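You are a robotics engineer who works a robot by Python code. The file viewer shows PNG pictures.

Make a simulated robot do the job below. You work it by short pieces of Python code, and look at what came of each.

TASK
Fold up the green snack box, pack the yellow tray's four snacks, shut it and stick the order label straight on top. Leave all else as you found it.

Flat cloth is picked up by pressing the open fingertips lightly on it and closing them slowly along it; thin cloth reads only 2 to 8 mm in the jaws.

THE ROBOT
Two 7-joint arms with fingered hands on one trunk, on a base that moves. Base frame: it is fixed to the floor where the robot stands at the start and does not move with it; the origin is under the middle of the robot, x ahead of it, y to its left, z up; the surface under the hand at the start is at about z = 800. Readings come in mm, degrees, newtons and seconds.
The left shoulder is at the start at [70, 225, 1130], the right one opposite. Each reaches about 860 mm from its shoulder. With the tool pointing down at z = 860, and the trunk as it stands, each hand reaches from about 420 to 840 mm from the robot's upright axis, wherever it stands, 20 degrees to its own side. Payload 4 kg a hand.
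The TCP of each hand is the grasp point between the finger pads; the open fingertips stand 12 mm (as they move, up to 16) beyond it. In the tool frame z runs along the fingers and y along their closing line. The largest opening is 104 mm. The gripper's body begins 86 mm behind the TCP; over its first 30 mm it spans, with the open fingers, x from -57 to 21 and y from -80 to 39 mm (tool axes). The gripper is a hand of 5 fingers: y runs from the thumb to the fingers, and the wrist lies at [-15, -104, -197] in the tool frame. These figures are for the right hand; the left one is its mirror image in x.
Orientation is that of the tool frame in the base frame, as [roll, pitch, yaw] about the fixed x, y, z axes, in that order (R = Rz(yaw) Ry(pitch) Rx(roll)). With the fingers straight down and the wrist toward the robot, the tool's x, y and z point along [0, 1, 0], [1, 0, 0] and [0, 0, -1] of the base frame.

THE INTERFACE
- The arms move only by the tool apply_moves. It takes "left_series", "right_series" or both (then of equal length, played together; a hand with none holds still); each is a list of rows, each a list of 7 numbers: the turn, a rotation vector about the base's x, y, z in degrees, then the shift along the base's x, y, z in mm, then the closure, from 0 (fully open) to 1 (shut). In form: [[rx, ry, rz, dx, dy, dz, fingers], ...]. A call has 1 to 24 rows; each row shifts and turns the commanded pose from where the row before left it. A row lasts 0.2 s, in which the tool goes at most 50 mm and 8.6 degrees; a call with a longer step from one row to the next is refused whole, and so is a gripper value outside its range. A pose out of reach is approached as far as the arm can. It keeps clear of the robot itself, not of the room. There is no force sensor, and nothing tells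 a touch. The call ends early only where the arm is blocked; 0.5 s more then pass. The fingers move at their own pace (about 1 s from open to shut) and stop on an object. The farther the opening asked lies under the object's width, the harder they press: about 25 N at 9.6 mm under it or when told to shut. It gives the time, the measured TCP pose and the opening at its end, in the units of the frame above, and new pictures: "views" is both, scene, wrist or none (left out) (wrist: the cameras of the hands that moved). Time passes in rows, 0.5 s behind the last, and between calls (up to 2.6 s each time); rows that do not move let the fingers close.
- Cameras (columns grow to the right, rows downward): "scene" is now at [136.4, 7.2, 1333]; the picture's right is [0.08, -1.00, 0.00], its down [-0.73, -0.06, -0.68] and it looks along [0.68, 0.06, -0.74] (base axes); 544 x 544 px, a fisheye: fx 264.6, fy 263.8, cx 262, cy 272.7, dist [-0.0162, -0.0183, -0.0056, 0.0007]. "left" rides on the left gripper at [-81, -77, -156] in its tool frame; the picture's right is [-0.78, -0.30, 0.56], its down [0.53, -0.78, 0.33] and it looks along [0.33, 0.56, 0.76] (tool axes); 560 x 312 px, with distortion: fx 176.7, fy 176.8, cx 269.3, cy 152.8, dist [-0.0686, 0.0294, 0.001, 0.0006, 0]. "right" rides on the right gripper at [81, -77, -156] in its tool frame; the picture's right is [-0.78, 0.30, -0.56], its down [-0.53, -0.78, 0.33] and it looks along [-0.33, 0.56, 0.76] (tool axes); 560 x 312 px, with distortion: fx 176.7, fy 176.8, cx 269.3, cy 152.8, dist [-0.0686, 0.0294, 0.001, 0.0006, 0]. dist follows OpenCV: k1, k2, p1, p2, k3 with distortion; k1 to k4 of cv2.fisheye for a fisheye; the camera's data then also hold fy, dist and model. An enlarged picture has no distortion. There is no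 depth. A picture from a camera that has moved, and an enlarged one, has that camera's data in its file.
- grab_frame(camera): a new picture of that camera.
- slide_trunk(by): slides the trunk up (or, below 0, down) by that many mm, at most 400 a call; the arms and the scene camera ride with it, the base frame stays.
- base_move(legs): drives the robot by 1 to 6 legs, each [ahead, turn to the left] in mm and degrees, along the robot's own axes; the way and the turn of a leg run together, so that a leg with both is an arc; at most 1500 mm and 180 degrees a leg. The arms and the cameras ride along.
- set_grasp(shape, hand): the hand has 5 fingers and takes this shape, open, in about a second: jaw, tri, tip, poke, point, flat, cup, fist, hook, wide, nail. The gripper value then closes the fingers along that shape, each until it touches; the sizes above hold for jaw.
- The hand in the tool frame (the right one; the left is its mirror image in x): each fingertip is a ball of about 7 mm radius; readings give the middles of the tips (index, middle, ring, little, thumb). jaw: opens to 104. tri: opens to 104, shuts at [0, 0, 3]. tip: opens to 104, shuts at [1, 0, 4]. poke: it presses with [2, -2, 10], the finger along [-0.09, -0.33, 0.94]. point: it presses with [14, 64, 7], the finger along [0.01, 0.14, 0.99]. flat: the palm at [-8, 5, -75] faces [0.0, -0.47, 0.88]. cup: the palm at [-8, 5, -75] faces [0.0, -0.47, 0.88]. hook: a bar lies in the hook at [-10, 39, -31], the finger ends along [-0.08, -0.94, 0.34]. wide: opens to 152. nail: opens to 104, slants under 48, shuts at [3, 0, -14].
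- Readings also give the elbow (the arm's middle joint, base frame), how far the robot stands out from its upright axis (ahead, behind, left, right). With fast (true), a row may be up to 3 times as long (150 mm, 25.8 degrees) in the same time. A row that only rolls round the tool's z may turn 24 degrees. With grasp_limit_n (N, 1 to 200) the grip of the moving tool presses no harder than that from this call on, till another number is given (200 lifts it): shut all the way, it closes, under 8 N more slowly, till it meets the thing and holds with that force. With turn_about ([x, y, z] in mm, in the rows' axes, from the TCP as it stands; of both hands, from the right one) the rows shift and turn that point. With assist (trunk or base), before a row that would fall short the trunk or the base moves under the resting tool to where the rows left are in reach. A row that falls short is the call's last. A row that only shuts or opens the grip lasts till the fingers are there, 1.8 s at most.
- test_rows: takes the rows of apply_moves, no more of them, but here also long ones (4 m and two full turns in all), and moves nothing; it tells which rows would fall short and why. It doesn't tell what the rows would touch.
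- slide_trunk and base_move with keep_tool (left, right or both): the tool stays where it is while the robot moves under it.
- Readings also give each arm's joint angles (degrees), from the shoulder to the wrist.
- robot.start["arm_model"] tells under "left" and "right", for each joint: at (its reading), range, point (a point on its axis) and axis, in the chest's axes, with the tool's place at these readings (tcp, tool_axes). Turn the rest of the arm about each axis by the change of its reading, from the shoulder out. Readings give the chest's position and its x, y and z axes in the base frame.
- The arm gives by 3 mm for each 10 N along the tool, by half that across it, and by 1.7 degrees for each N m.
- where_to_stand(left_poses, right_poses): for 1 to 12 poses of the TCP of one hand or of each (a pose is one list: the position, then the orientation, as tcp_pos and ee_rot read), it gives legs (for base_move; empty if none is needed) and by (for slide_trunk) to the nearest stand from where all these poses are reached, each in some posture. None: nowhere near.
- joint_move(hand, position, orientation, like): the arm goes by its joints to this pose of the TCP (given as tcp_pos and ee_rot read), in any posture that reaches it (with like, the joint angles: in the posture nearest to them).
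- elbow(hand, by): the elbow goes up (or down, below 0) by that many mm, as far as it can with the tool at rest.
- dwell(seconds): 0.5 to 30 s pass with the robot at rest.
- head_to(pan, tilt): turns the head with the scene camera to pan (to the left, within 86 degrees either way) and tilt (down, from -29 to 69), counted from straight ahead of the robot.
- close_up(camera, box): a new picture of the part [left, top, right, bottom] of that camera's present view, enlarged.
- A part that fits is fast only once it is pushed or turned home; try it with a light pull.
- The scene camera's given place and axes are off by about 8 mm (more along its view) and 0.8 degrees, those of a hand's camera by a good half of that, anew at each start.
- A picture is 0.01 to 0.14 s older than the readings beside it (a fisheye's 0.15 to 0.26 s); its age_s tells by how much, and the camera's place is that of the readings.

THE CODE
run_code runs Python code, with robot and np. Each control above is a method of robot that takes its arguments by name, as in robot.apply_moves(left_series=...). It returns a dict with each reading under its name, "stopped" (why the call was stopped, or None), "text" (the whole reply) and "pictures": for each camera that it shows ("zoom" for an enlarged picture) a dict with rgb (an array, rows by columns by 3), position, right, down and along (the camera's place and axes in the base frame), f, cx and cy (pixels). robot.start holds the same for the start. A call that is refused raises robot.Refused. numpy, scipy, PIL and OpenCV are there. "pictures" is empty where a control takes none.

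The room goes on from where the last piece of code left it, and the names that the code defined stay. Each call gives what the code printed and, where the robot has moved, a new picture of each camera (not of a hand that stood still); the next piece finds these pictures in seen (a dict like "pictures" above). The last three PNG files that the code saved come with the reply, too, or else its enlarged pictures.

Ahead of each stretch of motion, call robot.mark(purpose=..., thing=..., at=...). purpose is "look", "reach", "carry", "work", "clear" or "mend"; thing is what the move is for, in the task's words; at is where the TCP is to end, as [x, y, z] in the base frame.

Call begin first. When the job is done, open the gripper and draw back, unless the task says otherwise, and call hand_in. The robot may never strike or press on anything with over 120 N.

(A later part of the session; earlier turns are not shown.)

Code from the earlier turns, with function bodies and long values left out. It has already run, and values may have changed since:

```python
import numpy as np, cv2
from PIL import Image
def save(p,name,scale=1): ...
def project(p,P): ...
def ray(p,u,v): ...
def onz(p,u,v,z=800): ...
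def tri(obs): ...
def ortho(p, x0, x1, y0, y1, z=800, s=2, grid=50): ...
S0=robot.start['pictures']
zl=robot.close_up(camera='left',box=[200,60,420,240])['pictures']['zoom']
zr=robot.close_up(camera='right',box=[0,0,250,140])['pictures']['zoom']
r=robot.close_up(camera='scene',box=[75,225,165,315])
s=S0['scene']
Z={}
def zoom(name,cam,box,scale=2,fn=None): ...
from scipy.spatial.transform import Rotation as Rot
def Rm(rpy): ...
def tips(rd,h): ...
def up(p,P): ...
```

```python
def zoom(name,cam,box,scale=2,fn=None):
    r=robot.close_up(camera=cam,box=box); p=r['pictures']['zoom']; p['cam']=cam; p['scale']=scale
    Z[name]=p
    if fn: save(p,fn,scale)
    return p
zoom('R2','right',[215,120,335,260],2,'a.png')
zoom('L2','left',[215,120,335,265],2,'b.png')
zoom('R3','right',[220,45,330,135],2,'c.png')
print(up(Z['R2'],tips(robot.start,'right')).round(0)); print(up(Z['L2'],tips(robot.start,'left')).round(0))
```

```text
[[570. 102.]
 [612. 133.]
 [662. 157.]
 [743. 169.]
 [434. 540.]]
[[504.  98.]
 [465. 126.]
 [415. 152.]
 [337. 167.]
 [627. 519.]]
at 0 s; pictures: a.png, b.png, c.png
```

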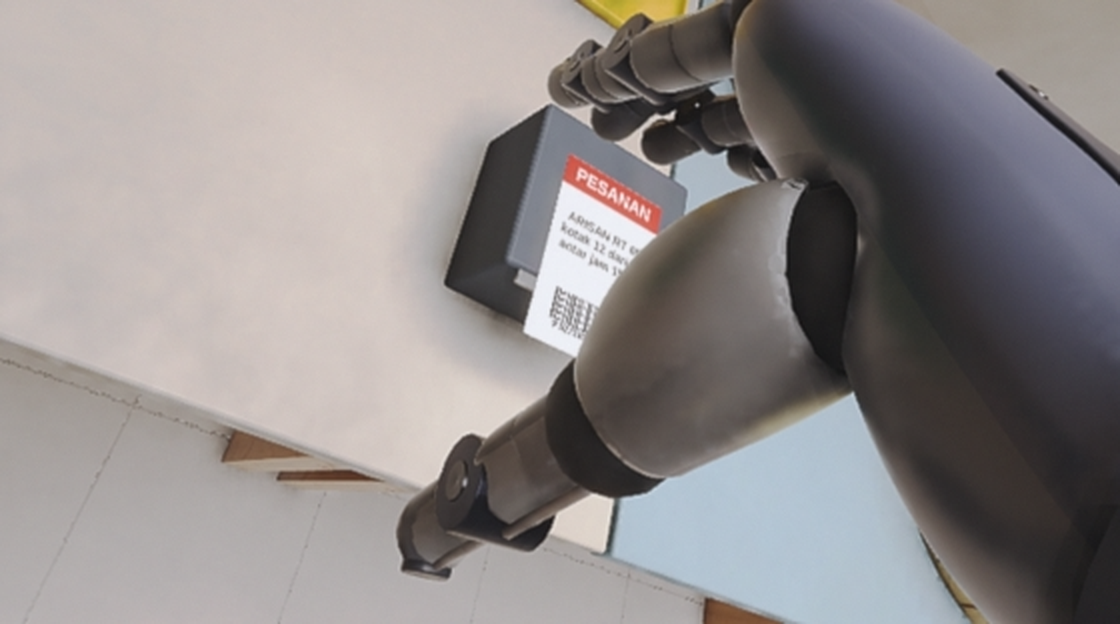

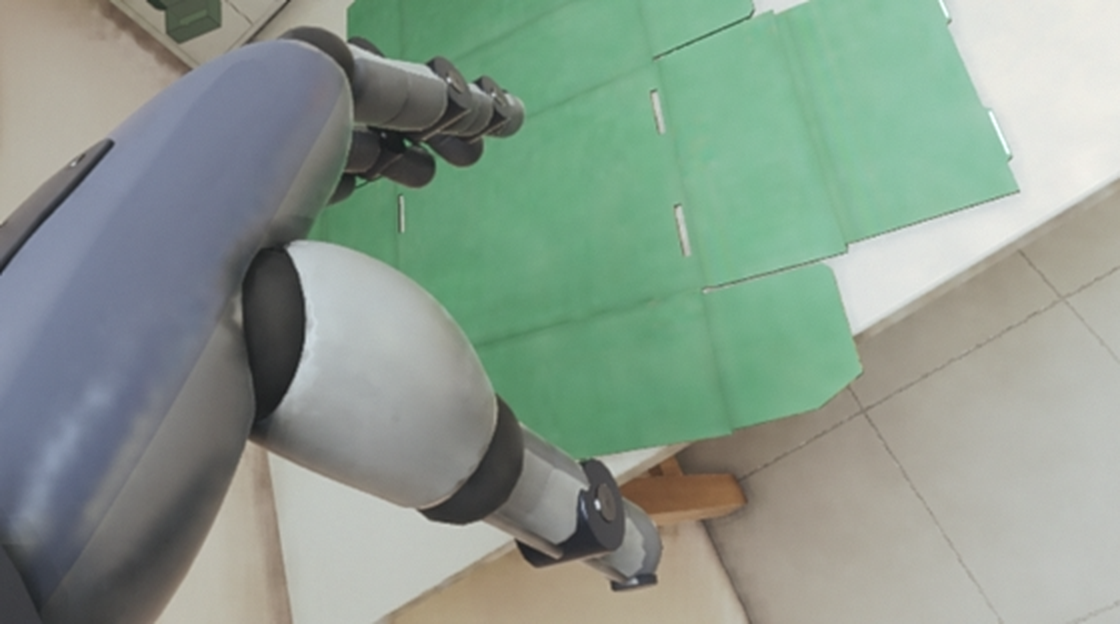

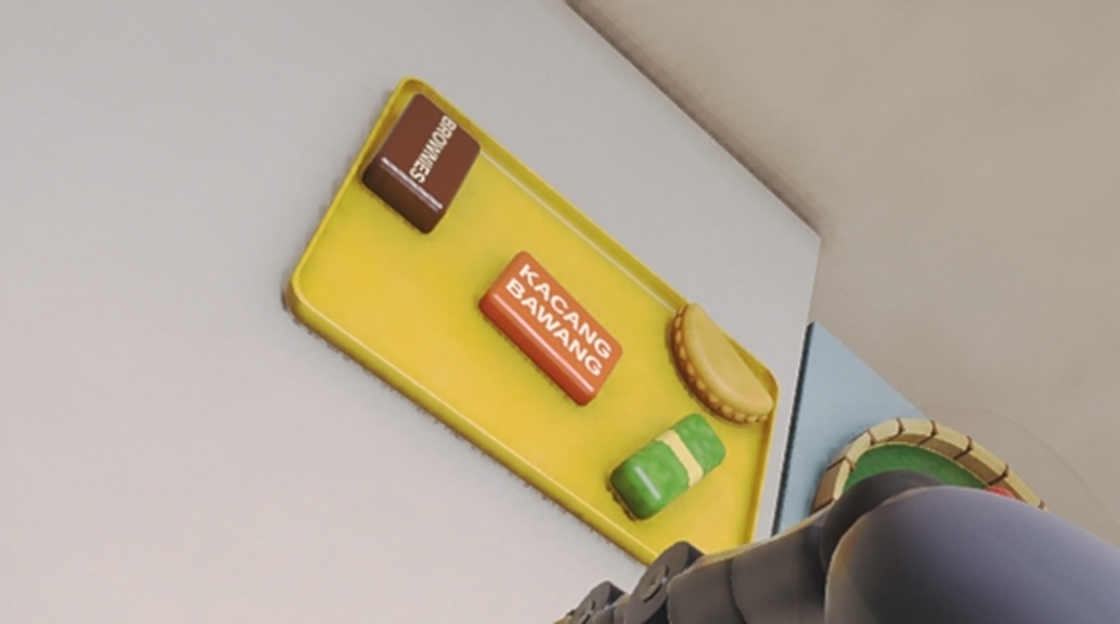

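```python
zoom('S5','scene',[290,170,380,240],2,'a.png')
zoom('S6','scene',[345,225,435,320],2,'b.png')
zoom('S7','scene',[150,185,245,265],2,'c.png')
```

```text
at 0 s; pictures: a.png, b.png, c.png
```

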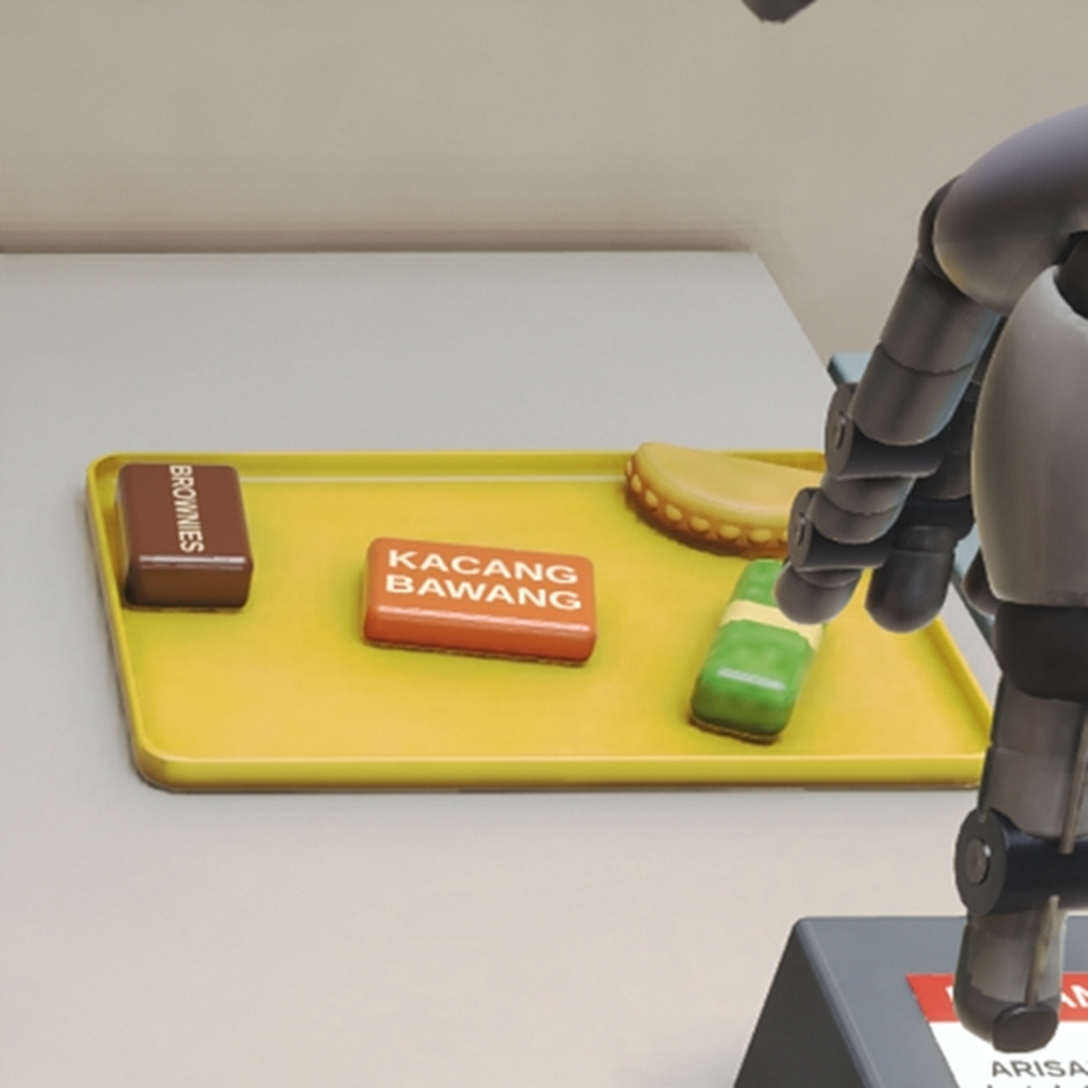

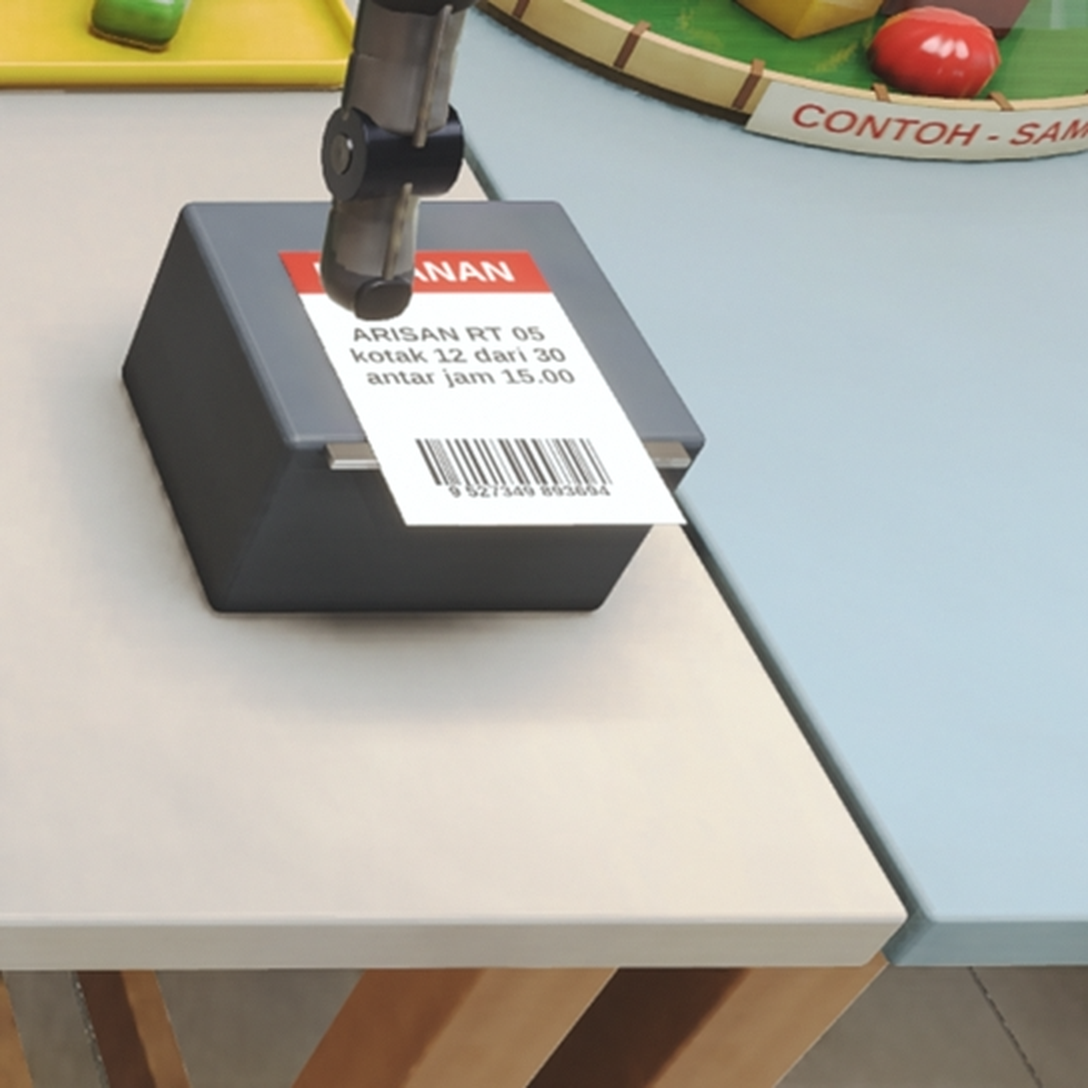

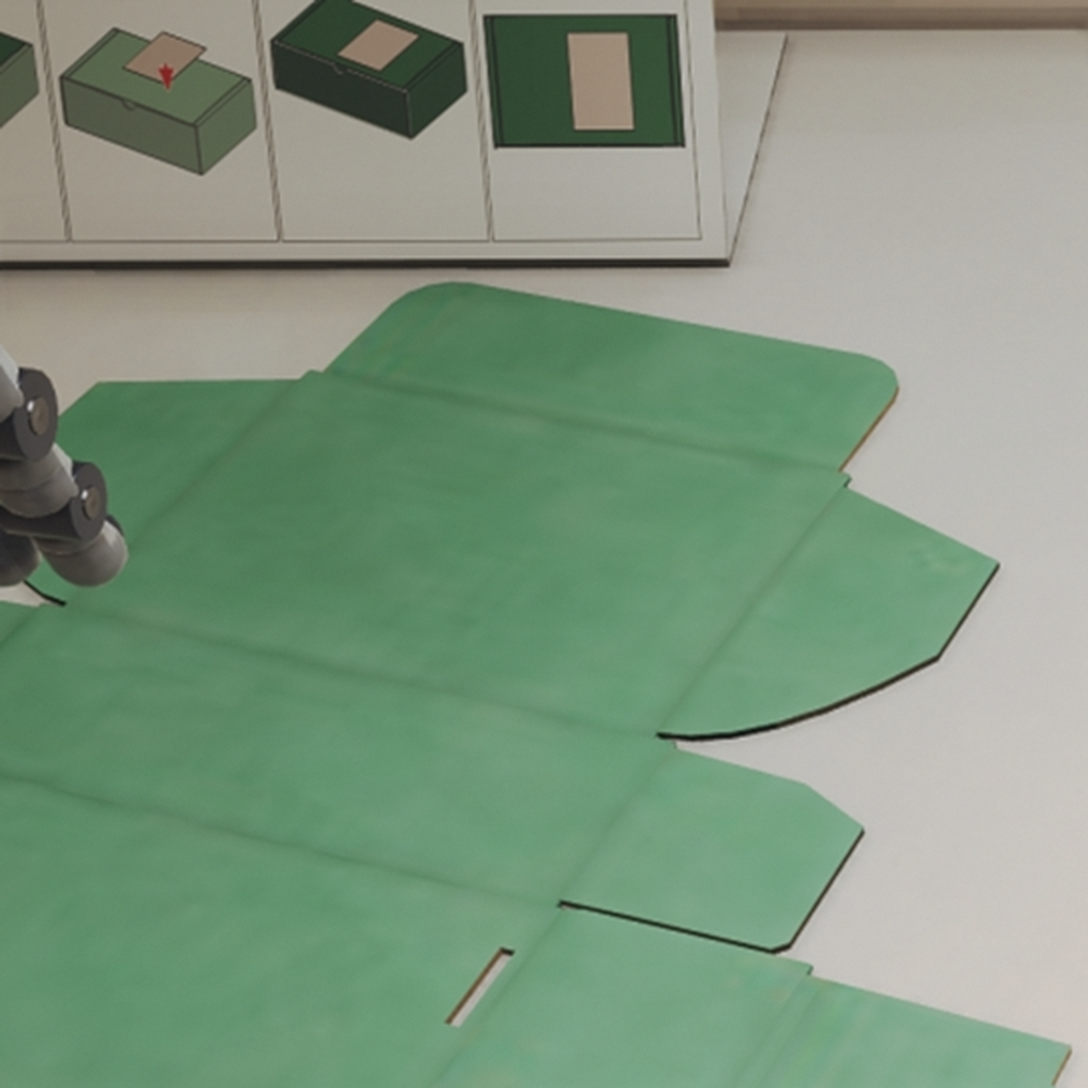

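```python
from scipy.optimize import least_squares
CAL={c:np.zeros(6) for c in('scene','left','right')}
def corr(p,c=None,cam=None):
    cam=cam or p['cam']; c=CAL[cam] if c is None else c
    A=np.stack([p['right'],p['down'],p['along']],1)
    U,_,Vt=np.linalg.svd(A);A=U@Vt
    B=A@Rot.from_rotvec(np.radians(c[3:])).as_matrix()
    q=dict(p); q['position']=p['position']+A@c[:3]; q['right'],q['down'],q['along']=B.T
    return q
def dn(p,u,v): s=p.get('scale',1); return (u+.5)/s-.5,(v+.5)/s-.5
OBS={'in_far':[('L1',691,44),('R1',650,443),('S1',1012,360)],
'in_near':[('L1',865,438),('R1',246,611),('S1',783,803)],
'out_far':[('L1',446,132),('R1',514,299),('S1',724,271)],
'out_near':[('L1',572,542),('S1',433,737)],
'eB_tip':[('L1',383,21),('R1',630,247),('S1',783,120)],
'eB_ch':[('L1',315,25),('R1',612,197),('S1',720,69)],
'eB_near':[('L1',414,131),('R1',511,277),('S1',699,245)],
'slotB':[('L1',250,305),('R1',220,156),('S1',356,294)],
'slotF':[('L1',292,506),('S1',184,524)],
'eF_tip':[('L2',861,370),('S1',257,938)],
'eF_ch':[('L2',815,408),('S1',122,956)],
'fw_r':[('L2',732,434),('S2',968,952)],
'dust_far':[('R1',845,172),('S7',998,564)],
'dust_near':[('R1',767,190),('S7',937,655)],
'lid_c':[('R1',801,68),('S7',849,475)],
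'lab_TL':[('R2',570,154),('S6',279,252)],
'lab_BL':[('R2',524,332),('S6',407,525)],
'lab_TR':[('R2',662,209),('S6',528,252)],
'tab_nr':[('R2',607,553),('S6',906,914)],
'tab_fr':[('R3',820,236),('S5',754,252)],
'blue_fl':[('R3',814,322),('S5',831,356)],
}
tR=tips(robot.start,'right');tL=tips(robot.start,'left')
KN=[('S3',271,463,tR[0],1.2),('S3',358,470,tR[1],1.2),('S3',453,853,tR[4],2),('S4',653,464,tL[0],1.2),('S4',557,463,tL[1],1.2),('S4',469,440,tL[2],1.2),('S4',322,915,tL[4],2),
('R2',570,86,tR[0],1.2),('R2',613,120,tR[1],1.2),('R2',662,144,tR[2],1.2),('R2',425,535,tR[4],2),
('L2',503,114,tL[0],1.2),('L2',463,145,tL[1],1.2),('L2',415,167,tL[2],1.2),('L2',635,540,tL[4],2)]
FLAT=[['in_far','in_near','out_far','out_near','eB_tip','eB_ch','eB_near','slotB','slotF','eF_tip','eF_ch','fw_r','dust_far','dust_near','lid_c']]
def BA(useflat=True,verbose=True):
    names=list(OBS); cams=['scene','left','right']
    X0=[tri([(corr(Z[n]),*dn(Z[n],u,v)) for n,u,v in OBS[k]])[0] for k in names]
    x0=np.r_[np.concatenate([CAL[c] for c in cams]),np.ravel(X0)]
    used=set(n for k in names for n,_,_ in OBS[k])|set(k[0] for k in KN)
    def f(x):
        C={c:x[6*i:6*i+6] for i,c in enumerate(cams)}; X=x[18:].reshape(-1,3)
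        P={n:corr(Z[n],C[Z[n]['cam']]) for n in used}
        r=[C['scene']/[5,5,8,.5,.5,.5],C['left']/[3,3,4,.3,.3,.3],C['right']/[3,3,4,.3,.3,.3]]
        def e(n,u,v,Xk,s):
            p=P[n]; d=np.linalg.norm(Xk-p['position'])
            return (project(p,Xk)-dn(p,u,v))/p['f']*d/s
        for k,Xk in zip(names,X):
            for n,u,v in OBS[k]: r.append(e(n,u,v,Xk,0.6))
        for n,u,v,Xk,s in KN: r.append(e(n,u,v,Xk,s))
        if useflat:
            for g in FLAT:
                zz=np.array([X[names.index(k),2] for k in g]); r.append((zz-zz.mean())/1.0)
        return np.concatenate(r)
    s=least_squares(f,x0,loss='soft_l1')
    if verbose:
        print('cost',s.cost,len(s.fun))
        for i,c in enumerate(cams): print(c,s.x[6*i:6*i+6].round(2))
        for k,X in zip(names,s.x[18:].reshape(-1,3)): print(k,X.round(1))
    return {c:s.x[6*i:6*i+6] for i,c in enumerate(cams)},dict(zip(names,s.x[18:].reshape(-1,3)))
np.set_printoptions(suppress=True,linewidth=160)
C1,X1=BA(False)
C2,X2=BA(True)
```

```text
cost 14.852383510333315 146
scene [-3.59 -4.8   1.69  0.36  0.12  0.31]
left [ 0.79 -4.27  2.67  0.06 -0.25  0.07]
right [ 0.22  3.48  6.2  -0.19  0.04 -0.23]
in_far [647.8 104.3 798.6]
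in_near [510.3 137.9 798.5]
out_far [674.  182.3 798.5]
out_near [523.  219.7 797.2]
eB_tip [734.1 178.  797.9]
eB_ch [751.8 199.5 799.8]
eB_near [683.3 191.  797.8]
slotB [657.9 274.8 799.6]
slotF [578.4 293.9 799.9]
eF_tip [469.2 243.8 796. ]
eF_ch [462.8 272.2 795.2]
fw_r [467.  315.7 801.1]
dust_far [869.1 156.9 798.1]
dust_near [820.2 169.9 797.2]
lid_c [917.  216.6 798.2]
lab_TL [ 714.9 -260.5  874.9]
lab_BL [ 604.1 -271.5  871.3]
lab_TR [ 723.1 -337.4  872.7]
tab_nr [ 538.2 -414.6  797.3]
tab_fr [1240.3 -331.   825.5]
blue_fl [1163.3 -348.2  820.6]
cost 18.56163386670466 161
scene [-4.21 -4.87  1.64  0.35  0.18  0.31]
left [ 0.93 -4.44  2.37  0.04 -0.27  0.07]
right [ 0.01  3.4   6.18 -0.2   0.1  -0.22]
in_far [648.2 104.2 798. ]
in_near [510.5 137.8 798.1]
out_far [674.5 182.3 797.9]
out_near [522.8 219.5 797.7]
eB_tip [734.5 177.9 797.5]
eB_ch [752.8 199.8 798.6]
eB_near [683.6 190.9 797.5]
slotB [658.6 275.2 798.5]
slotF [579.4 294.5 798.1]
eF_tip [468.7 243.4 797.4]
eF_ch [462.  271.5 797.3]
fw_r [467.8 316.6 798.5]
dust_far [869.4 156.6 797.8]
dust_near [820.  169.3 797.5]
lid_c [917.4 216.3 797.8]
lab_TL [ 715.1 -260.9  874.8]
lab_BL [ 604.1 -271.8  871.2]
lab_TR [ 723.3 -337.9  872.6]
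tab_nr [ 538.2 -415.1  797.2]
tab_fr [1246.7 -333.6  822.6]
blue_fl [1167.1 -350.1  818.7]
at 0 s; pictures: none, as the robot has not moved
```

```python
FLAT=[FLAT[0]+['tab_nr','tab_fr']]
C2,X2=BA(True,False); CAL.update(C2); print(CAL); zb=np.mean([X2[k][2] for k in FLAT[0]]);print(zb)
def P(n,u,v,z): return onz(corr(Z[n]),*dn(Z[n],u,v),z)
pts={'fw_l':('S2',329,760),'fw_r':('S2',968,952),'baseFL':('S2',507,586),'baseFR':('S1',112,648),'baseBR':('S1',446,203),'baseBL':('S4',454,663),
'in_nearL':('S2',147,468),'in_farL':('S2',447,231),'out_nearL':('S2',315,533),'in_near':('S1',783,803),'in_far':('S1',1012,360),'out_near':('S1',433,737),'out_far':('S1',724,271),
'slotB0':('S1',388,252),'slotB1':('S1',324,335),'slotF0':('S1',220,475),'slotF1':('S1',148,572),'tab0':('S1',999,410),'tab1':('S1',959,488),'tab2':('S1',871,660),'tab3':('S1',825,750),
'eFL_tip':('S2',194,663),'eFL_ch':('S2',224,711),'eFL_near':('S2',326,551),'eB_tip':('S7',863,829),'eB_ch':('S7',805,783),'eB_near':('S7',790,945),'bw_r':('S7',677,741),'lid_r0':('S7',658,734),'lid_l0':('S7',66,603),
'lid_r1':('S7',849,475),'lid_l1':('S7',311,370),'dust_far':('S7',998,564),'dust_near':('S7',937,655),'dust_farL':('S7',99,382),'tuck_r0':('S7',838,470),'tuck_l0':('S7',328,372),'tuck_e1':('S7',466,283),'tuck_e2':('S7',862,354),'notch':('S2',645,825)}
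W={k:P(*v,zb) for k,v in pts.items()}
c=(W['baseFL']+W['baseFR']+W['baseBR']+W['baseBL'])/4
d=(W['in_nearL']+W['in_farL']-W['in_near']-W['in_far']); yaw=np.degrees(np.arctan2(-d[0],d[1]))
print(c,yaw)
Rb=Rm([0,0,yaw])
for k,v in W.items(): print(k,((v-c)@Rb)[:2].round(1))
e1=P('S6',906,914,zb-2);e2=P('S2',10,935,zb-2);e3=P('S1',1000,880,zb-2);print(e1,e2,e3)
```

```text
{'scene': array([-4.12336127, -5.41995484,  1.33367455,  0.28204832,  0.17764871,  0.30600925]), 'left': array([ 0.80224168, -4.49128455,  2.6639487 ,  0.01768447, -0.24405996,  0.08670239]), 'right': array([-0.41173651,  3.33959339,  6.02860138, -0.20679572,  0.17463867, -0.26203328])}
797.1428114134696
[646.68312726 394.06294609 797.14281141] -13.672543453303259
fw_l [-155.7  116.5]
fw_r [-154.4 -116.5]
baseFL [-78.1 117.7]
baseFR [ -79.5 -116.2]
baseBR [  78.  -117.8]
baseBL [ 79.6 116.3]
in_nearL [-71.3 281.2]
in_farL [ 70.4 280.9]
out_nearL [-78.3 199. ]
in_near [ -71.4 -281. ]
in_far [  70.5 -281. ]
out_near [ -79.2 -198.9]
out_far [  77.3 -198.7]
slotB0 [  56.7 -112.4]
slotB1 [  24.8 -111.8]
slotF0 [ -25.  -111.7]
slotF1 [ -57.1 -111.7]
tab0 [  53.5 -284. ]
tab1 [  26.5 -284. ]
tab2 [ -28.6 -284.1]
tab3 [ -55.3 -284.1]
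eFL_tip [-137.4  190. ]
eFL_ch [-150.3  164.1]
eFL_near [-84.  188.7]
eB_tip [ 136.1 -188.8]
eB_ch [ 150.1 -163.1]
eB_near [  83.3 -189.1]
bw_r [ 156.1 -116.5]
lid_r0 [ 157.3 -109.3]
lid_l0 [157.7 108.3]
lid_r1 [ 305.2 -108.7]
lid_l1 [305.6 106.9]
dust_far [ 273.  -177.7]
dust_near [ 221.2 -177.3]
dust_farL [274.7 176.4]
tuck_r0 [ 306.8 -103.8]
tuck_l0 [306.3 100.2]
tuck_e1 [376.9  83.1]
tuck_e2 [377.8 -81.5]
notch [-145.8    4.7]
[ 539.2777132  -416.67289773  795.14281141] [454.74481451 602.34037022 795.14281141] [495.78794683  87.89495925 795.14281141]
at 0 s; pictures: none, as the robot has not moved
```

```python
TY=4.75  # table yaw
def edge_x(y): return 503.5-0.0830*y
def Rz(a): return Rm([0,0,a])
def Rx(a): return Rm([a,0,0])
def Ry(a): return Rm([0,a,0])
R0=Rm([180,0,90])
RD=dict(robot.start)
CMD={h:[np.array(RD[h+'_tcp_pos'],float),R0.copy(),0.0] for h in('left','right')}
def rv(R): return np.degrees(Rot.from_matrix(R).as_rotvec())
def interp(a,b,n):
    w=rv(b[1]@a[1].T)
    return [[a[0]+(np.array(b[0],float)-a[0])*t,Rot.from_rotvec(np.radians(w*t)).as_matrix()@a[1],a[2]+(b[2]-a[2])*t] for t in np.arange(1,n+1)/n]
def path(h,wps,mm=40,deg=7.5,start=None):
    cur=start or CMD[h]; out=[]
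    for w in wps:
        p=cur[0] if w[0] is None else np.array(w[0],float); R=cur[1] if w[1] is None else w[1]; c=cur[2] if w[2] is None else w[2]
        m=w[3] if len(w)>3 else mm
        n=max(1,int(np.ceil(max(np.linalg.norm(p-cur[0])/m,np.linalg.norm(rv(R@cur[1].T))/deg)-1e-6)))
        out+=interp(cur,[p,R,c],n); cur=out[-1]
    return out
def torows(start,ps):
    rows=[];cur=start
    for q in ps:
        rows.append([float(v) for v in np.r_[rv(q[1]@cur[1].T),q[0]-cur[0],min(1,max(0,q[2]))]]);cur=q
    return rows
def status(r=None):
    r=r or RD
    for h in('left','right'):
        p=np.array(r[h+'_tcp_pos']);R=Rm(r[h+'_ee_rot'])
        print(h,'tcp',p,'err',(p-CMD[h][0]).round(1),'rot err',rv(R@CMD[h][1].T).round(1),'w',r[h+'_grip_width'],'elbow',r[h+'_elbow'],'q',r[h+'_joint angles'])
def sync(h): CMD[h][0]=np.array(RD[h+'_tcp_pos'],float);CMD[h][1]=Rm(RD[h+'_ee_rot'])
def run(L=None,R=None,quiet=False,**kw):
    global RD
    ser={h:list(s) for h,s in(('left',L),('right',R)) if s}
    n=max(len(s) for s in ser.values())
    for s in ser.values(): s+= [s[-1]]*(n-len(s))
    for i in range(0,n,24):
        a={h+'_series':torows(CMD[h],s[i:i+24]) for h,s in ser.items()}
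        r=robot.apply_moves(**a,**kw); RD=r
        for h,s in ser.items(): q=s[i:i+24][-1]; CMD[h]=[q[0].copy(),q[1].copy(),q[2]]
        if r['stopped']:
            print('STOPPED',r['stopped']); status(); return False
    if not quiet: status()
    return True
def test(L=None,R=None,sub=1):
    ser={h:list(s) for h,s in(('left',L),('right',R)) if s}
    n=max(len(s) for s in ser.values())
    for s in ser.values(): s+= [s[-1]]*(n-len(s))
    idx=np.unique(np.round(np.linspace(0,n-1,min(n,24))).astype(int))
    r=robot.test_rows(**{h+'_series':torows(CMD[h],[s[i] for i in idx]) for h,s in ser.items()})
    print(r['text']); return r
BOX=[np.array([646.7,394.1,799.]),-13.67]
def bp(X,Y,Zh=0,B=None): B=B or BOX; return B[0]+Rz(B[1])@np.array([X,Y,Zh],float)
BB=[np.array([edge_x(190)+76,196,799.]),TY-90]
Lp=path('left',[(bp(-55,-15,40),Rz(BOX[1])@R0,0),(bp(-55,-15,9),None,0),(bp(-55,-15,9,BB),Rz(BB[1])@R0,0)])
r=test(L=Lp); print(r.keys())
```

```text
every row is in reach
left fingertips at the last pose, as now bent (base frame): [[543.0, 191.0, 805.0], [560.0, 192.0, 804.0], [577.0, 192.0, 808.0], [592.0, 196.0, 827.0], [539.0, 308.0, 806.0]]
dict_keys(['stopped', 'text', 'every row is in reach', 'left fingertips at the last pose, as now bent (base frame)', 'pictures'])
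at 0 s; pictures: scene
```

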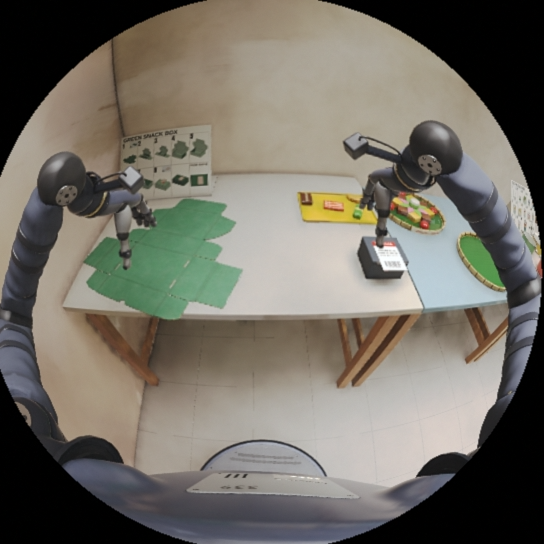

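```python
pc=bp(-55,-15,0)
robot.mark(purpose='reach',thing='green snack box',at=[pc[0],pc[1],809])
Lp=path('left',[([pc[0]-10,pc[1]-10,870],Rz(BOX[1])@R0,0,45),([pc[0],pc[1],825],None,0,25),([pc[0],pc[1],809],None,0,6)])
run(L=Lp); print(RD['left_fingertips']); print(tips(RD,'left').round(1)); print(RD['text'])
```

```text
left tcp [589.9 393.1 813.6] err [0.2 0.6 4.6] rot err [-0.1 -0.7  0.1] w 103.1 elbow [189.9, 499.2, 989.6] q [33.9, 57.5, -31.7, 89.0, 61.7, -58.0, 2.3]
right tcp [ 533.6 -164.7 1066.6] err [-1.5 -1.1  1.5] rot err [-0.  -0.1 -0.1] w 103.3 elbow [326.3, -432.8, 1117.5] q [84.5, 41.9, -58.0, 113.0, -118.0, 101.8, -120.7]
[[-6.2, 58.1, 3.1], [11.4, 58.3, 2.9], [28.0, 59.6, 0.5], [43.4, 56.5, -18.4], [0.2, -59.0, 2.3]]
[[644.9 373.4 811.2]
 [649.3 390.5 811.4]
 [654.4 406.3 813.9]
 [654.8 422.  832.8]
 [532.6 407.2 810.6]]
t: 2.6
left_tcp_pos: [589.9, 393.1, 813.6]
left_ee_rot: [179.3, -0.1, 76.4]
left_grip_width: 103.1
left_shape: jaw
left_fingertips: [[-6.2, 58.1, 3.1], [11.4, 58.3, 2.9], [28.0, 59.6, 0.5], [43.4, 56.5, -18.4], [0.2, -59.0, 2.3]]
left_joint angles: [33.9, 57.5, -31.7, 89.0, 61.7, -58.0, 2.3]
left_elbow: [189.9, 499.2, 989.6]
right_tcp_pos: [533.6, -164.7, 1066.6]
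right_ee_rot: [179.9, 0.0, 89.9]
right_grip_width: 103.3
right_shape: jaw
right_fingertips: [[5.6, 58.3, 3.1], [-11.4, 59.0, 3.8], [-28.1, 59.4, -0.1], [-42.7, 57.2, -19.4], [0.5, -59.2, 2.6]]
right_joint angles: [84.5, 41.9, -58.0, 113.0, -118.0, 101.8, -120.7]
right_elbow: [326.3, -432.8, 1117.5]
left joints allow a turn about the tool's z of: [100.0, -180.0]
trunk travel left (down, up): [-625.0, 315.0]
robot x, y, heading: [-3.0, -1.6, 0.2]
stands out: [668.0, 270.0, 571.0, 510.0]
chest position: [-1.9, -1.2, 1132.1]
chest axes: [[1.0, 0.0002, 0.0014], [-0.0002, 1.0, 0.0006], [-0.0014, -0.0006, 1.0]]
head pan, tilt: [4.7, 47.3]
at 3 s; pictures: scene, left
```

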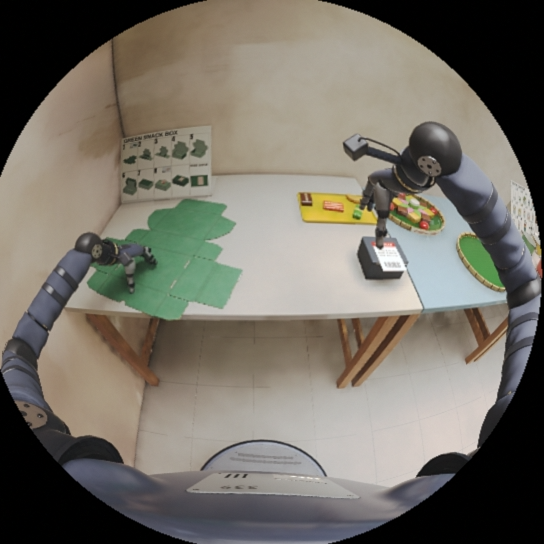

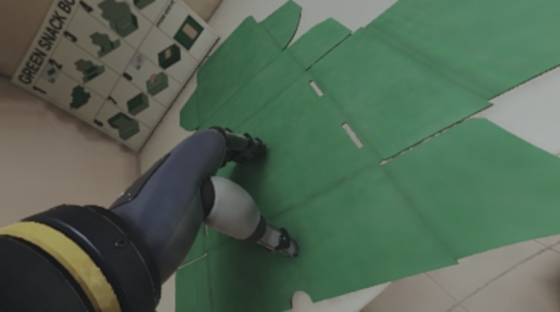

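```python
zoom('L3','left',[280,30,520,190],2,'a.png')
zoom('L4','left',[200,110,330,290],2,'b.png')
zoom('S8','scene',[100,225,190,315],2,'c.png')
RD1=dict(RD)
print(up(corr(Z['L4']),tips(RD,'left')).round(0)); print(up(corr(Z['S8']),tips(RD,'left')).round(0))
for k in ['slotB','slotF','out_near','eF_tip','fw_r','eB_tip','dust_far']: print(k,up(corr(Z['L3']),X2[k]).round(0))
```

```text
[[548. 124.]
 [512. 148.]
 [476. 167.]
 [412. 180.]
 [648. 474.]]
[[718. 478.]
 [669. 464.]
 [622. 444.]
 [551. 396.]
 [448. 761.]]
slotB [241. 234.]
slotF [377. 410.]
out_near [926. 287.]
eF_tip [1261.  587.]
fw_r [799. 898.]
eB_tip [305. -46.]
dust_far [ 150. -116.]
at 3 s; pictures: a.png, b.png, c.png
```

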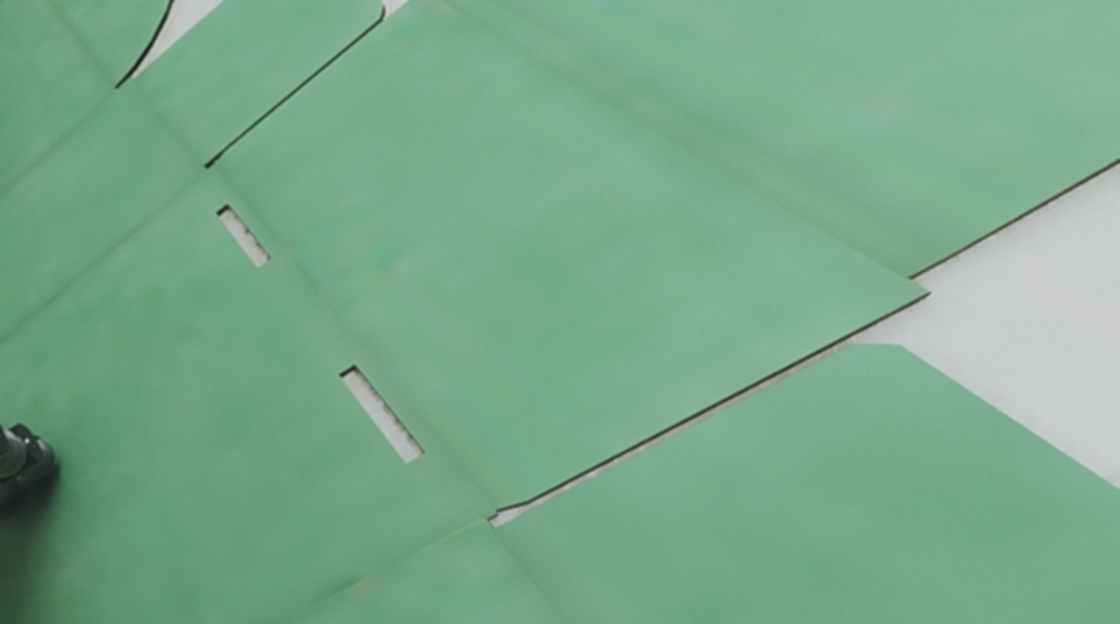

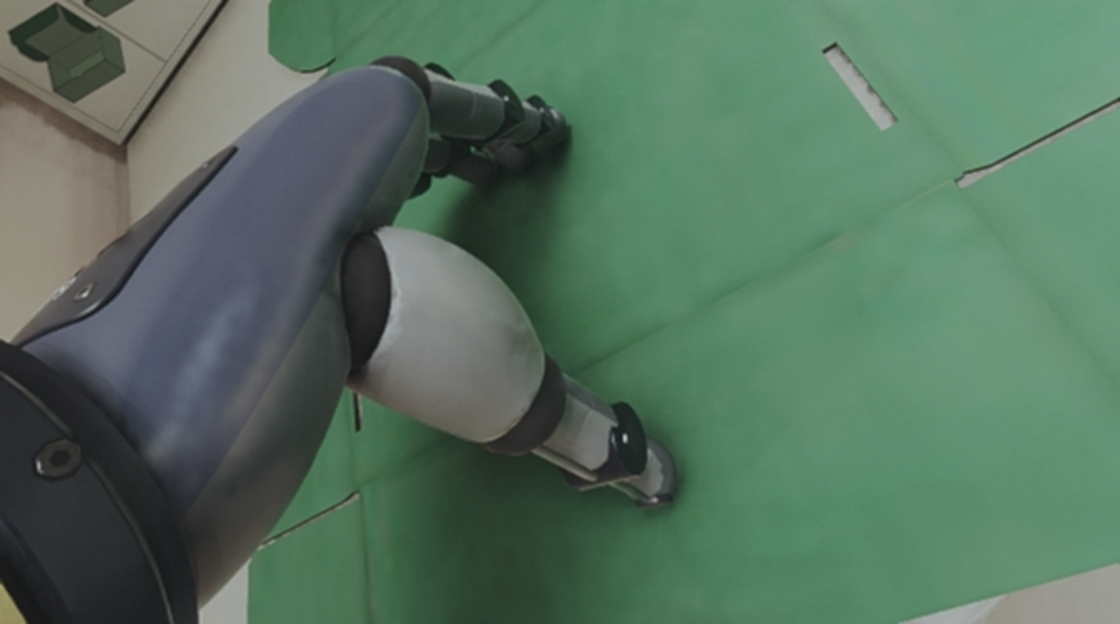

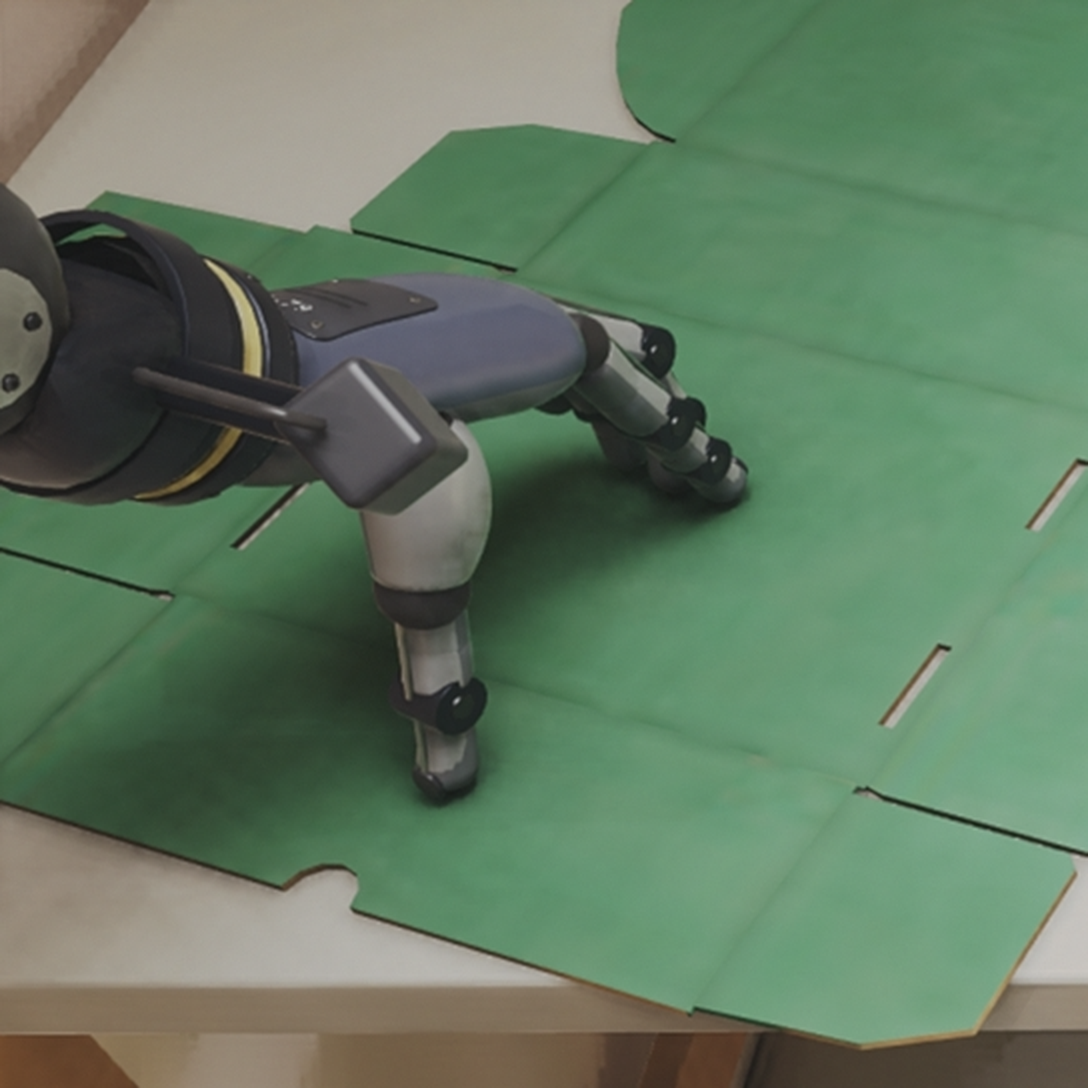

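```python
OBS['slotB']+=[('L3',243,235),('S8',1059,494)];OBS['slotF']+=[('L3',381,413),('S8',915,685)];OBS['out_near']+=[('L3',930,292)]
OBS['eB_near']+=[('L3',384,7)];OBS['eF_tip']+=[('S8',976,1030)];OBS['fw_r']+=[('S8',692,1011)]
OBS['lid_r0']=[('L3',116,85),('S7',658,734),('R1',537,106)]
OBS['baseBR']=[('L3',206,164),('S1',446,201),('R1',351,150),('L1',243,213)]
OBS['baseFL']=[('L4',358,495),('S2',505,586),('S8',171,595)]
FLAT[0]+=['lid_r0','baseBR','baseFL']
t1=tips(RD1,'left')
KN+=[('S8',723,482,t1[0],1.0),('S8',448,770,t1[4],1.5),('L4',551,126,t1[0],1.0),('L4',650,478,t1[4],2)]
def BA(zt=802.5,verbose=True):
    names=list(OBS); cams=['scene','left','right']
    X0=[tri([(corr(Z[n]),*dn(Z[n],u,v)) for n,u,v in OBS[k]])[0] for k in names]
    x0=np.r_[np.concatenate([CAL[c] for c in cams]),np.ravel(X0)]
    used=set(n for k in names for n,_,_ in OBS[k])|set(k[0] for k in KN)
    def f(x):
        C={c:x[6*i:6*i+6] for i,c in enumerate(cams)}; X=x[18:].reshape(-1,3)
        P={n:corr(Z[n],C[Z[n]['cam']]) for n in used}
        r=[C['scene']/[5,5,8,.5,.5,.5],C['left']/[3,3,4,.3,.3,.3],C['right']/[3,3,4,.3,.3,.3]]
        def e(n,u,v,Xk,s):
            p=P[n]; d=np.linalg.norm(Xk-p['position'])
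            return (project(p,Xk)-dn(p,u,v))/p['f']*d/s
        for k,Xk in zip(names,X):
            for n,u,v in OBS[k]: r.append(e(n,u,v,Xk,0.7))
        for n,u,v,Xk,s in KN: r.append(e(n,u,v,Xk,s))
        zz=np.array([X[names.index(k),2]+(1.5 if k.startswith('tab_') else 0) for k in FLAT[0]]); r.append((zz-zz.mean())/1.0); r.append([(zz.mean()-zt)/0.7])
        return np.concatenate(r)
    s=least_squares(f,x0,loss='soft_l1')
    if verbose:
        print('cost',s.cost,len(s.fun))
        for i,c in enumerate(cams): print(c,s.x[6*i:6*i+6].round(2))
        print({k:X.round(1).tolist() for k,X in zip(names,s.x[18:].reshape(-1,3))})
    return {c:s.x[6*i:6*i+6] for i,c in enumerate(cams)},dict(zip(names,s.x[18:].reshape(-1,3)))
C2,X2=BA();CAL.update(C2)
zb=802.
W={k:P(*v,zb) for k,v in pts.items()}
c=(W['baseFL']+W['baseFR']+W['baseBR']+W['baseBL'])/4
d=(W['in_nearL']+W['in_farL']-W['in_near']-W['in_far']); yaw=np.degrees(np.arctan2(-d[0],d[1]))
print(c,yaw);Rb=Rm([0,0,yaw])
print({k:((v-c)@Rb)[:2].round(1).tolist() for k,v in W.items()})
e1=P('S6',906,914,zb-1.5);e2=P('S2',10,935,zb-1.5);e3=P('S1',1000,880,zb-1.5);print(e1,e2,e3)
```

```text
cost 28.817205700537876 211
scene [-2.69 -4.56  1.57  0.42  0.02  0.27]
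left [ 0.46 -6.95 -0.66 -0.32 -0.26  0.1 ]
right [-0.44  4.07  4.64 -0.04  0.11 -0.29]
{'in_far': [645.9, 104.1, 801.3], 'in_near': [508.9, 137.1, 801.3], 'out_far': [672.1, 182.0, 801.2], 'out_near': [521.2, 219.0, 800.4], 'eB_tip': [731.7, 177.8, 800.8], 'eB_ch': [750.0, 199.7, 801.8], 'eB_near': [681.3, 190.7, 800.4], 'slotB': [656.1, 274.5, 801.6], 'slotF': [577.1, 293.6, 801.4], 'eF_tip': [466.7, 242.3, 800.5], 'eF_ch': [460.0, 270.3, 800.8], 'fw_r': [465.6, 315.7, 801.5], 'dust_far': [866.4, 157.0, 801.1], 'dust_near': [817.0, 169.5, 800.9], 'lid_c': [914.1, 216.6, 801.2], 'lab_TL': [714.8, -259.8, 875.8], 'lab_BL': [603.5, -270.6, 872.8], 'lab_TR': [723.2, -336.6, 873.6], 'tab_nr': [537.8, -412.8, 799.5], 'tab_fr': [1297.9, -347.2, 799.8], 'blue_fl': [1185.5, -354.6, 810.5], 'lid_r0': [770.7, 250.1, 801.3], 'baseBR': [692.0, 260.6, 801.6], 'baseFL': [594.8, 525.0, 801.4]}
[643.09331439 392.04893898 802.        ] -13.638533691867448
{'fw_l': [-154.8, 115.4], 'fw_r': [-153.4, -116.4], 'baseFL': [-77.7, 116.9], 'baseFR': [-79.0, -115.8], 'baseBR': [77.5, -117.0], 'baseBL': [79.1, 116.0], 'in_nearL': [-71.0, 279.8], 'in_farL': [70.0, 280.1], 'out_nearL': [-78.0, 197.8], 'in_near': [-70.9, -279.5], 'in_far': [70.0, -279.1], 'out_near': [-78.7, -198.0], 'out_far': [76.8, -197.4], 'slotB0': [56.3, -111.6], 'slotB1': [24.6, -111.1], 'slotF0': [-24.9, -111.2], 'slotF1': [-56.7, -111.3], 'tab0': [53.1, -282.2], 'tab1': [26.3, -282.3], 'tab2': [-28.4, -282.4], 'tab3': [-54.9, -282.5], 'eFL_tip': [-136.7, 188.6], 'eFL_ch': [-149.5, 162.8], 'eFL_near': [-83.6, 187.5], 'eB_tip': [135.2, -187.4], 'eB_ch': [149.2, -161.9], 'eB_near': [82.8, -187.8], 'bw_r': [155.1, -115.5], 'lid_r0': [156.4, -108.3], 'lid_l0': [156.9, 108.4], 'lid_r1': [303.5, -107.3], 'lid_l1': [304.2, 107.4], 'dust_far':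 [271.4, -176.0], 'dust_near': [219.8, -175.7], 'dust_farL': [273.6, 176.6], 'tuck_r0': [305.1, -102.4], 'tuck_l0': [305.0, 100.8], 'tuck_e1': [375.2, 84.0], 'tuck_e2': [376.0, -80.0], 'notch': [-144.9, 4.2]}
[ 536.65498546 -411.52044284  800.5       ] [451.70147473 597.77786879 800.5       ] [493.0350442   87.46339637 800.5       ]
at 3 s; pictures: none, as the robot has not moved
```

```python
def edge_x(y): return 501.5-0.084*y
BOX=[np.array([643.5,392.3,802.]),-13.64]
hb=(CMD['left'][0]-BOX[0])@Rz(BOX[1]); print(hb)
BB=[np.array([edge_x(190)+76,190,802.]),TY-90]
def dragposes(B0,B1,hb,Rh,n,c=0):
    out=[]
    for t in np.arange(1,n+1)/n:
        B=[B0[0]+(B1[0]-B0[0])*t,B0[1]+(B1[1]-B0[1])*t]
        out.append([bp(*hb,B=B),Rz(B[1])@Rh,c])
    return out
DR=dragposes(BOX,BB,hb,R0,16)
robot.mark(purpose='carry',thing='green snack box',at=DR[-1][0].round().tolist())
run(L=DR[:6])
```

```text
[-52.32257441 -12.46734017   7.        ]
left tcp [566.2 341.1 812.9] err [1.3 0.2 3.9] rot err [-0.4 -0.9  0.5] w 97.8 elbow [195.8, 496.1, 983.9] q [34.7, 56.6, -32.5, 89.6, 78.4, -61.5, -26.3]
right tcp [ 535.6 -163.2 1066.7] err [0.5 0.4 1.6] rot err [ 0.   0.  -0.1] w 103.3 elbow [326.3, -432.8, 1117.5] q [84.5, 41.9, -58.0, 113.0, -118.0, 101.8, -120.7]
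at 5 s; pictures: scene, left
```

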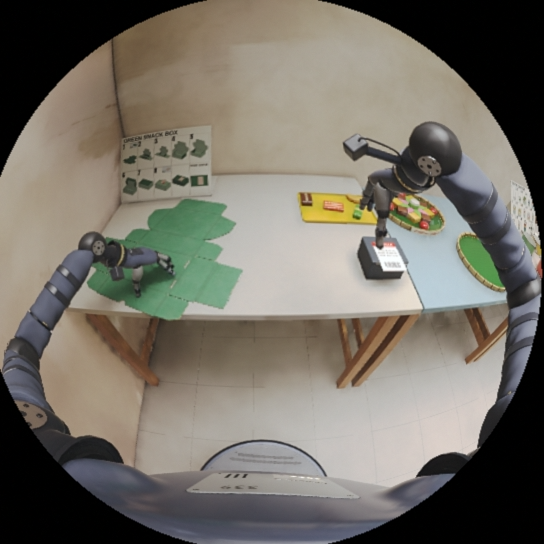

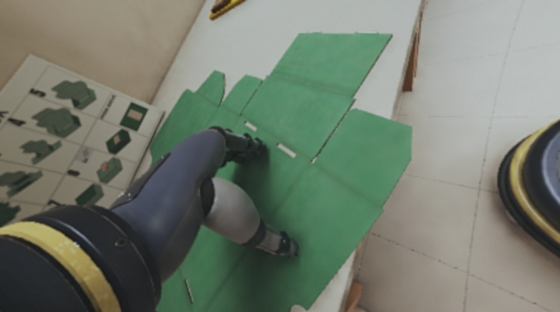

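```python
# wire model. angles: F,B walls; eFL,eFR,eBL,eBR ears; SL,SR outer; TL,TR strip; IL,IR inner; lid; dL,dR; tuck
A0=dict(F=0,B=0,eFL=0,eFR=0,eBL=0,eBR=0,SL=0,SR=0,TL=0,TR=0,IL=0,IR=0,lid=0,dL=0,dR=0,tuck=0)
def hinge(pt,ax,a):
    R=Rot.from_rotvec(np.radians(a)*np.array(ax,float)).as_matrix(); T=np.eye(4);T[:3,:3]=R;T[:3,3]=np.array(pt)-R@np.array(pt);return T
def frames(B,A):
    T0=np.eye(4);T0[:3,:3]=Rz(B[1]) if len(B)<3 else Rz(B[1])@Rm([B[2],B[3],0]);T0[:3,3]=B[0]
    F={'base':T0}
    F['F']=T0@hinge([-78,0,0],[0,1,0],A['F']);F['B']=T0@hinge([78,0,0],[0,-1,0],A['B'])
    F['lid']=F['B']@hinge([156,0,0],[0,-1,0],A['lid']);F['tuck']=F['lid']@hinge([304.5,0,0],[0,-1,0],A['tuck'])
    for n,s in(('L',1),('R',-1)):
        F['eF'+n]=F['F']@hinge([0,s*114.5,0],[s,0,0],A['eF'+n]);F['eB'+n]=F['B']@hinge([0,s*114.5,0],[s,0,0],A['eB'+n])
        F['S'+n]=T0@hinge([0,s*117.5,0],[s,0,0],A['S'+n]);F['T'+n]=F['S'+n]@hinge([0,s*195.5,0],[s,0,0],A['T'+n]);F['I'+n]=F['T'+n]@hinge([0,s*202,0],[s,0,0],A['I'+n])
        F['d'+n]=F['lid']@hinge([0,s*107,0],[s,0,0],A['d'+n])
    return F
POLY={'base':[(-78,-117.5),(78,-117.5),(78,117.5),(-78,117.5)],'F':[(-78,-116),(-154.3,-116),(-154.3,-10),(-145,0),(-154.3,10),(-154.3,116),(-78,116)],
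'B':[(78,-116),(155.5,-116),(155.5,116),(78,116)],'lid':[(156,-107.5),(304.5,-107.5),(304.5,107.5),(156,107.5)],
'tuck':[(304.5,-101.5),(360,-100),(371,-94),(375.5,-82),(375.5,82),(371,94),(360,100),(304.5,101.5)]}
for n,s in(('L',1),('R',-1)):
    ear=[(80,114.5),(80,184),(83,188),(136,188),(149.5,162.5),(153,114.5)]
    POLY['eB'+n]=[(x,s*y) for x,y in ear];POLY['eF'+n]=[(-x,s*y) for x,y in ear]
    POLY['S'+n]=[(-78,s*117.5),(-78,s*195.5),(78,s*195.5),(78,s*117.5)]
    POLY['T'+n]=[(-75,s*195.5),(-75,s*202),(75,s*202),(75,s*195.5)]
    POLY['I'+n]=[(x,s*y) for x,y in[(-74,202),(-70.5,279.5),(-55,279.5),(-54,282.5),(-28,282.5),(-27,279.5),(27,279.5),(28,282.5),(54,282.5),(55,279.5),(70.5,279.5),(74,202)]]
    POLY['d'+n]=[(x,s*y) for x,y in[(157,107),(162,123),(175,143),(195,162),(220,176),(272,176),(298,107)]]
def mp(F,k,X,Y,Zz=0): return (F[k]@np.array([X,Y,Zz,1.]))[:3]
ANG=dict(A0)
def overlay(p,fn,B=None,A=None,scale=None,extra=None,cam=None,only=None):
    B=B or BOX;A=A or ANG; s=scale or p.get('scale',1); q=corr(p,cam=cam or p['cam']);q['scale']=s
    im=np.array(Image.fromarray(p['rgb']).resize((int(p['rgb'].shape[1]*s),int(p['rgb'].shape[0]*s)),Image.LANCZOS))
    F=frames(B,A)
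    for k,poly in POLY.items():
        if only is not None and k not in only: continue
        V=np.array([mp(F,k,*v) for v in poly+poly[:1]])
        Pn=np.concatenate([np.linspace(a,b,8) for a,b in zip(V[:-1],V[1:])])
        ok=((Pn-q['position'])@q['along'])>20; uv=up(q,Pn)
        for i in range(len(uv)-1):
            if ok[i] and ok[i+1] and np.abs(uv[i:i+2]).max()<5000: cv2.line(im,tuple((uv[i]*16).astype(int)),tuple((uv[i+1]*16).astype(int)),(255,0,255),1,cv2.LINE_AA,4)
    if extra is not None:
        for X in extra: cv2.drawMarker(im,tuple(up(q,X).astype(int)),(255,0,0),cv2.MARKER_CROSS,12,1)
    Image.fromarray(im).save(fn)
p=zoom('s','scene',[75,185,255,325]);overlay(p,'a.png')
p=zoom('l','left',[150,0,450,312]);overlay(p,'b.png')
print(RD['left_fingertips'],tips(RD,'left').round(1))
```

```text
[[-6.2, 58.1, 3.1], [10.9, 58.5, 4.2], [28.0, 59.6, 0.5], [43.4, 56.5, -18.4], [0.4, -59.9, 1.3]] [[606.8 299.  810.7]
 [618.1 311.8 809.7]
 [629.9 324.2 813.5]
 [637.1 338.1 832.4]
 [520.6 379.9 810.7]]
at 5 s; pictures: a.png, b.png
```

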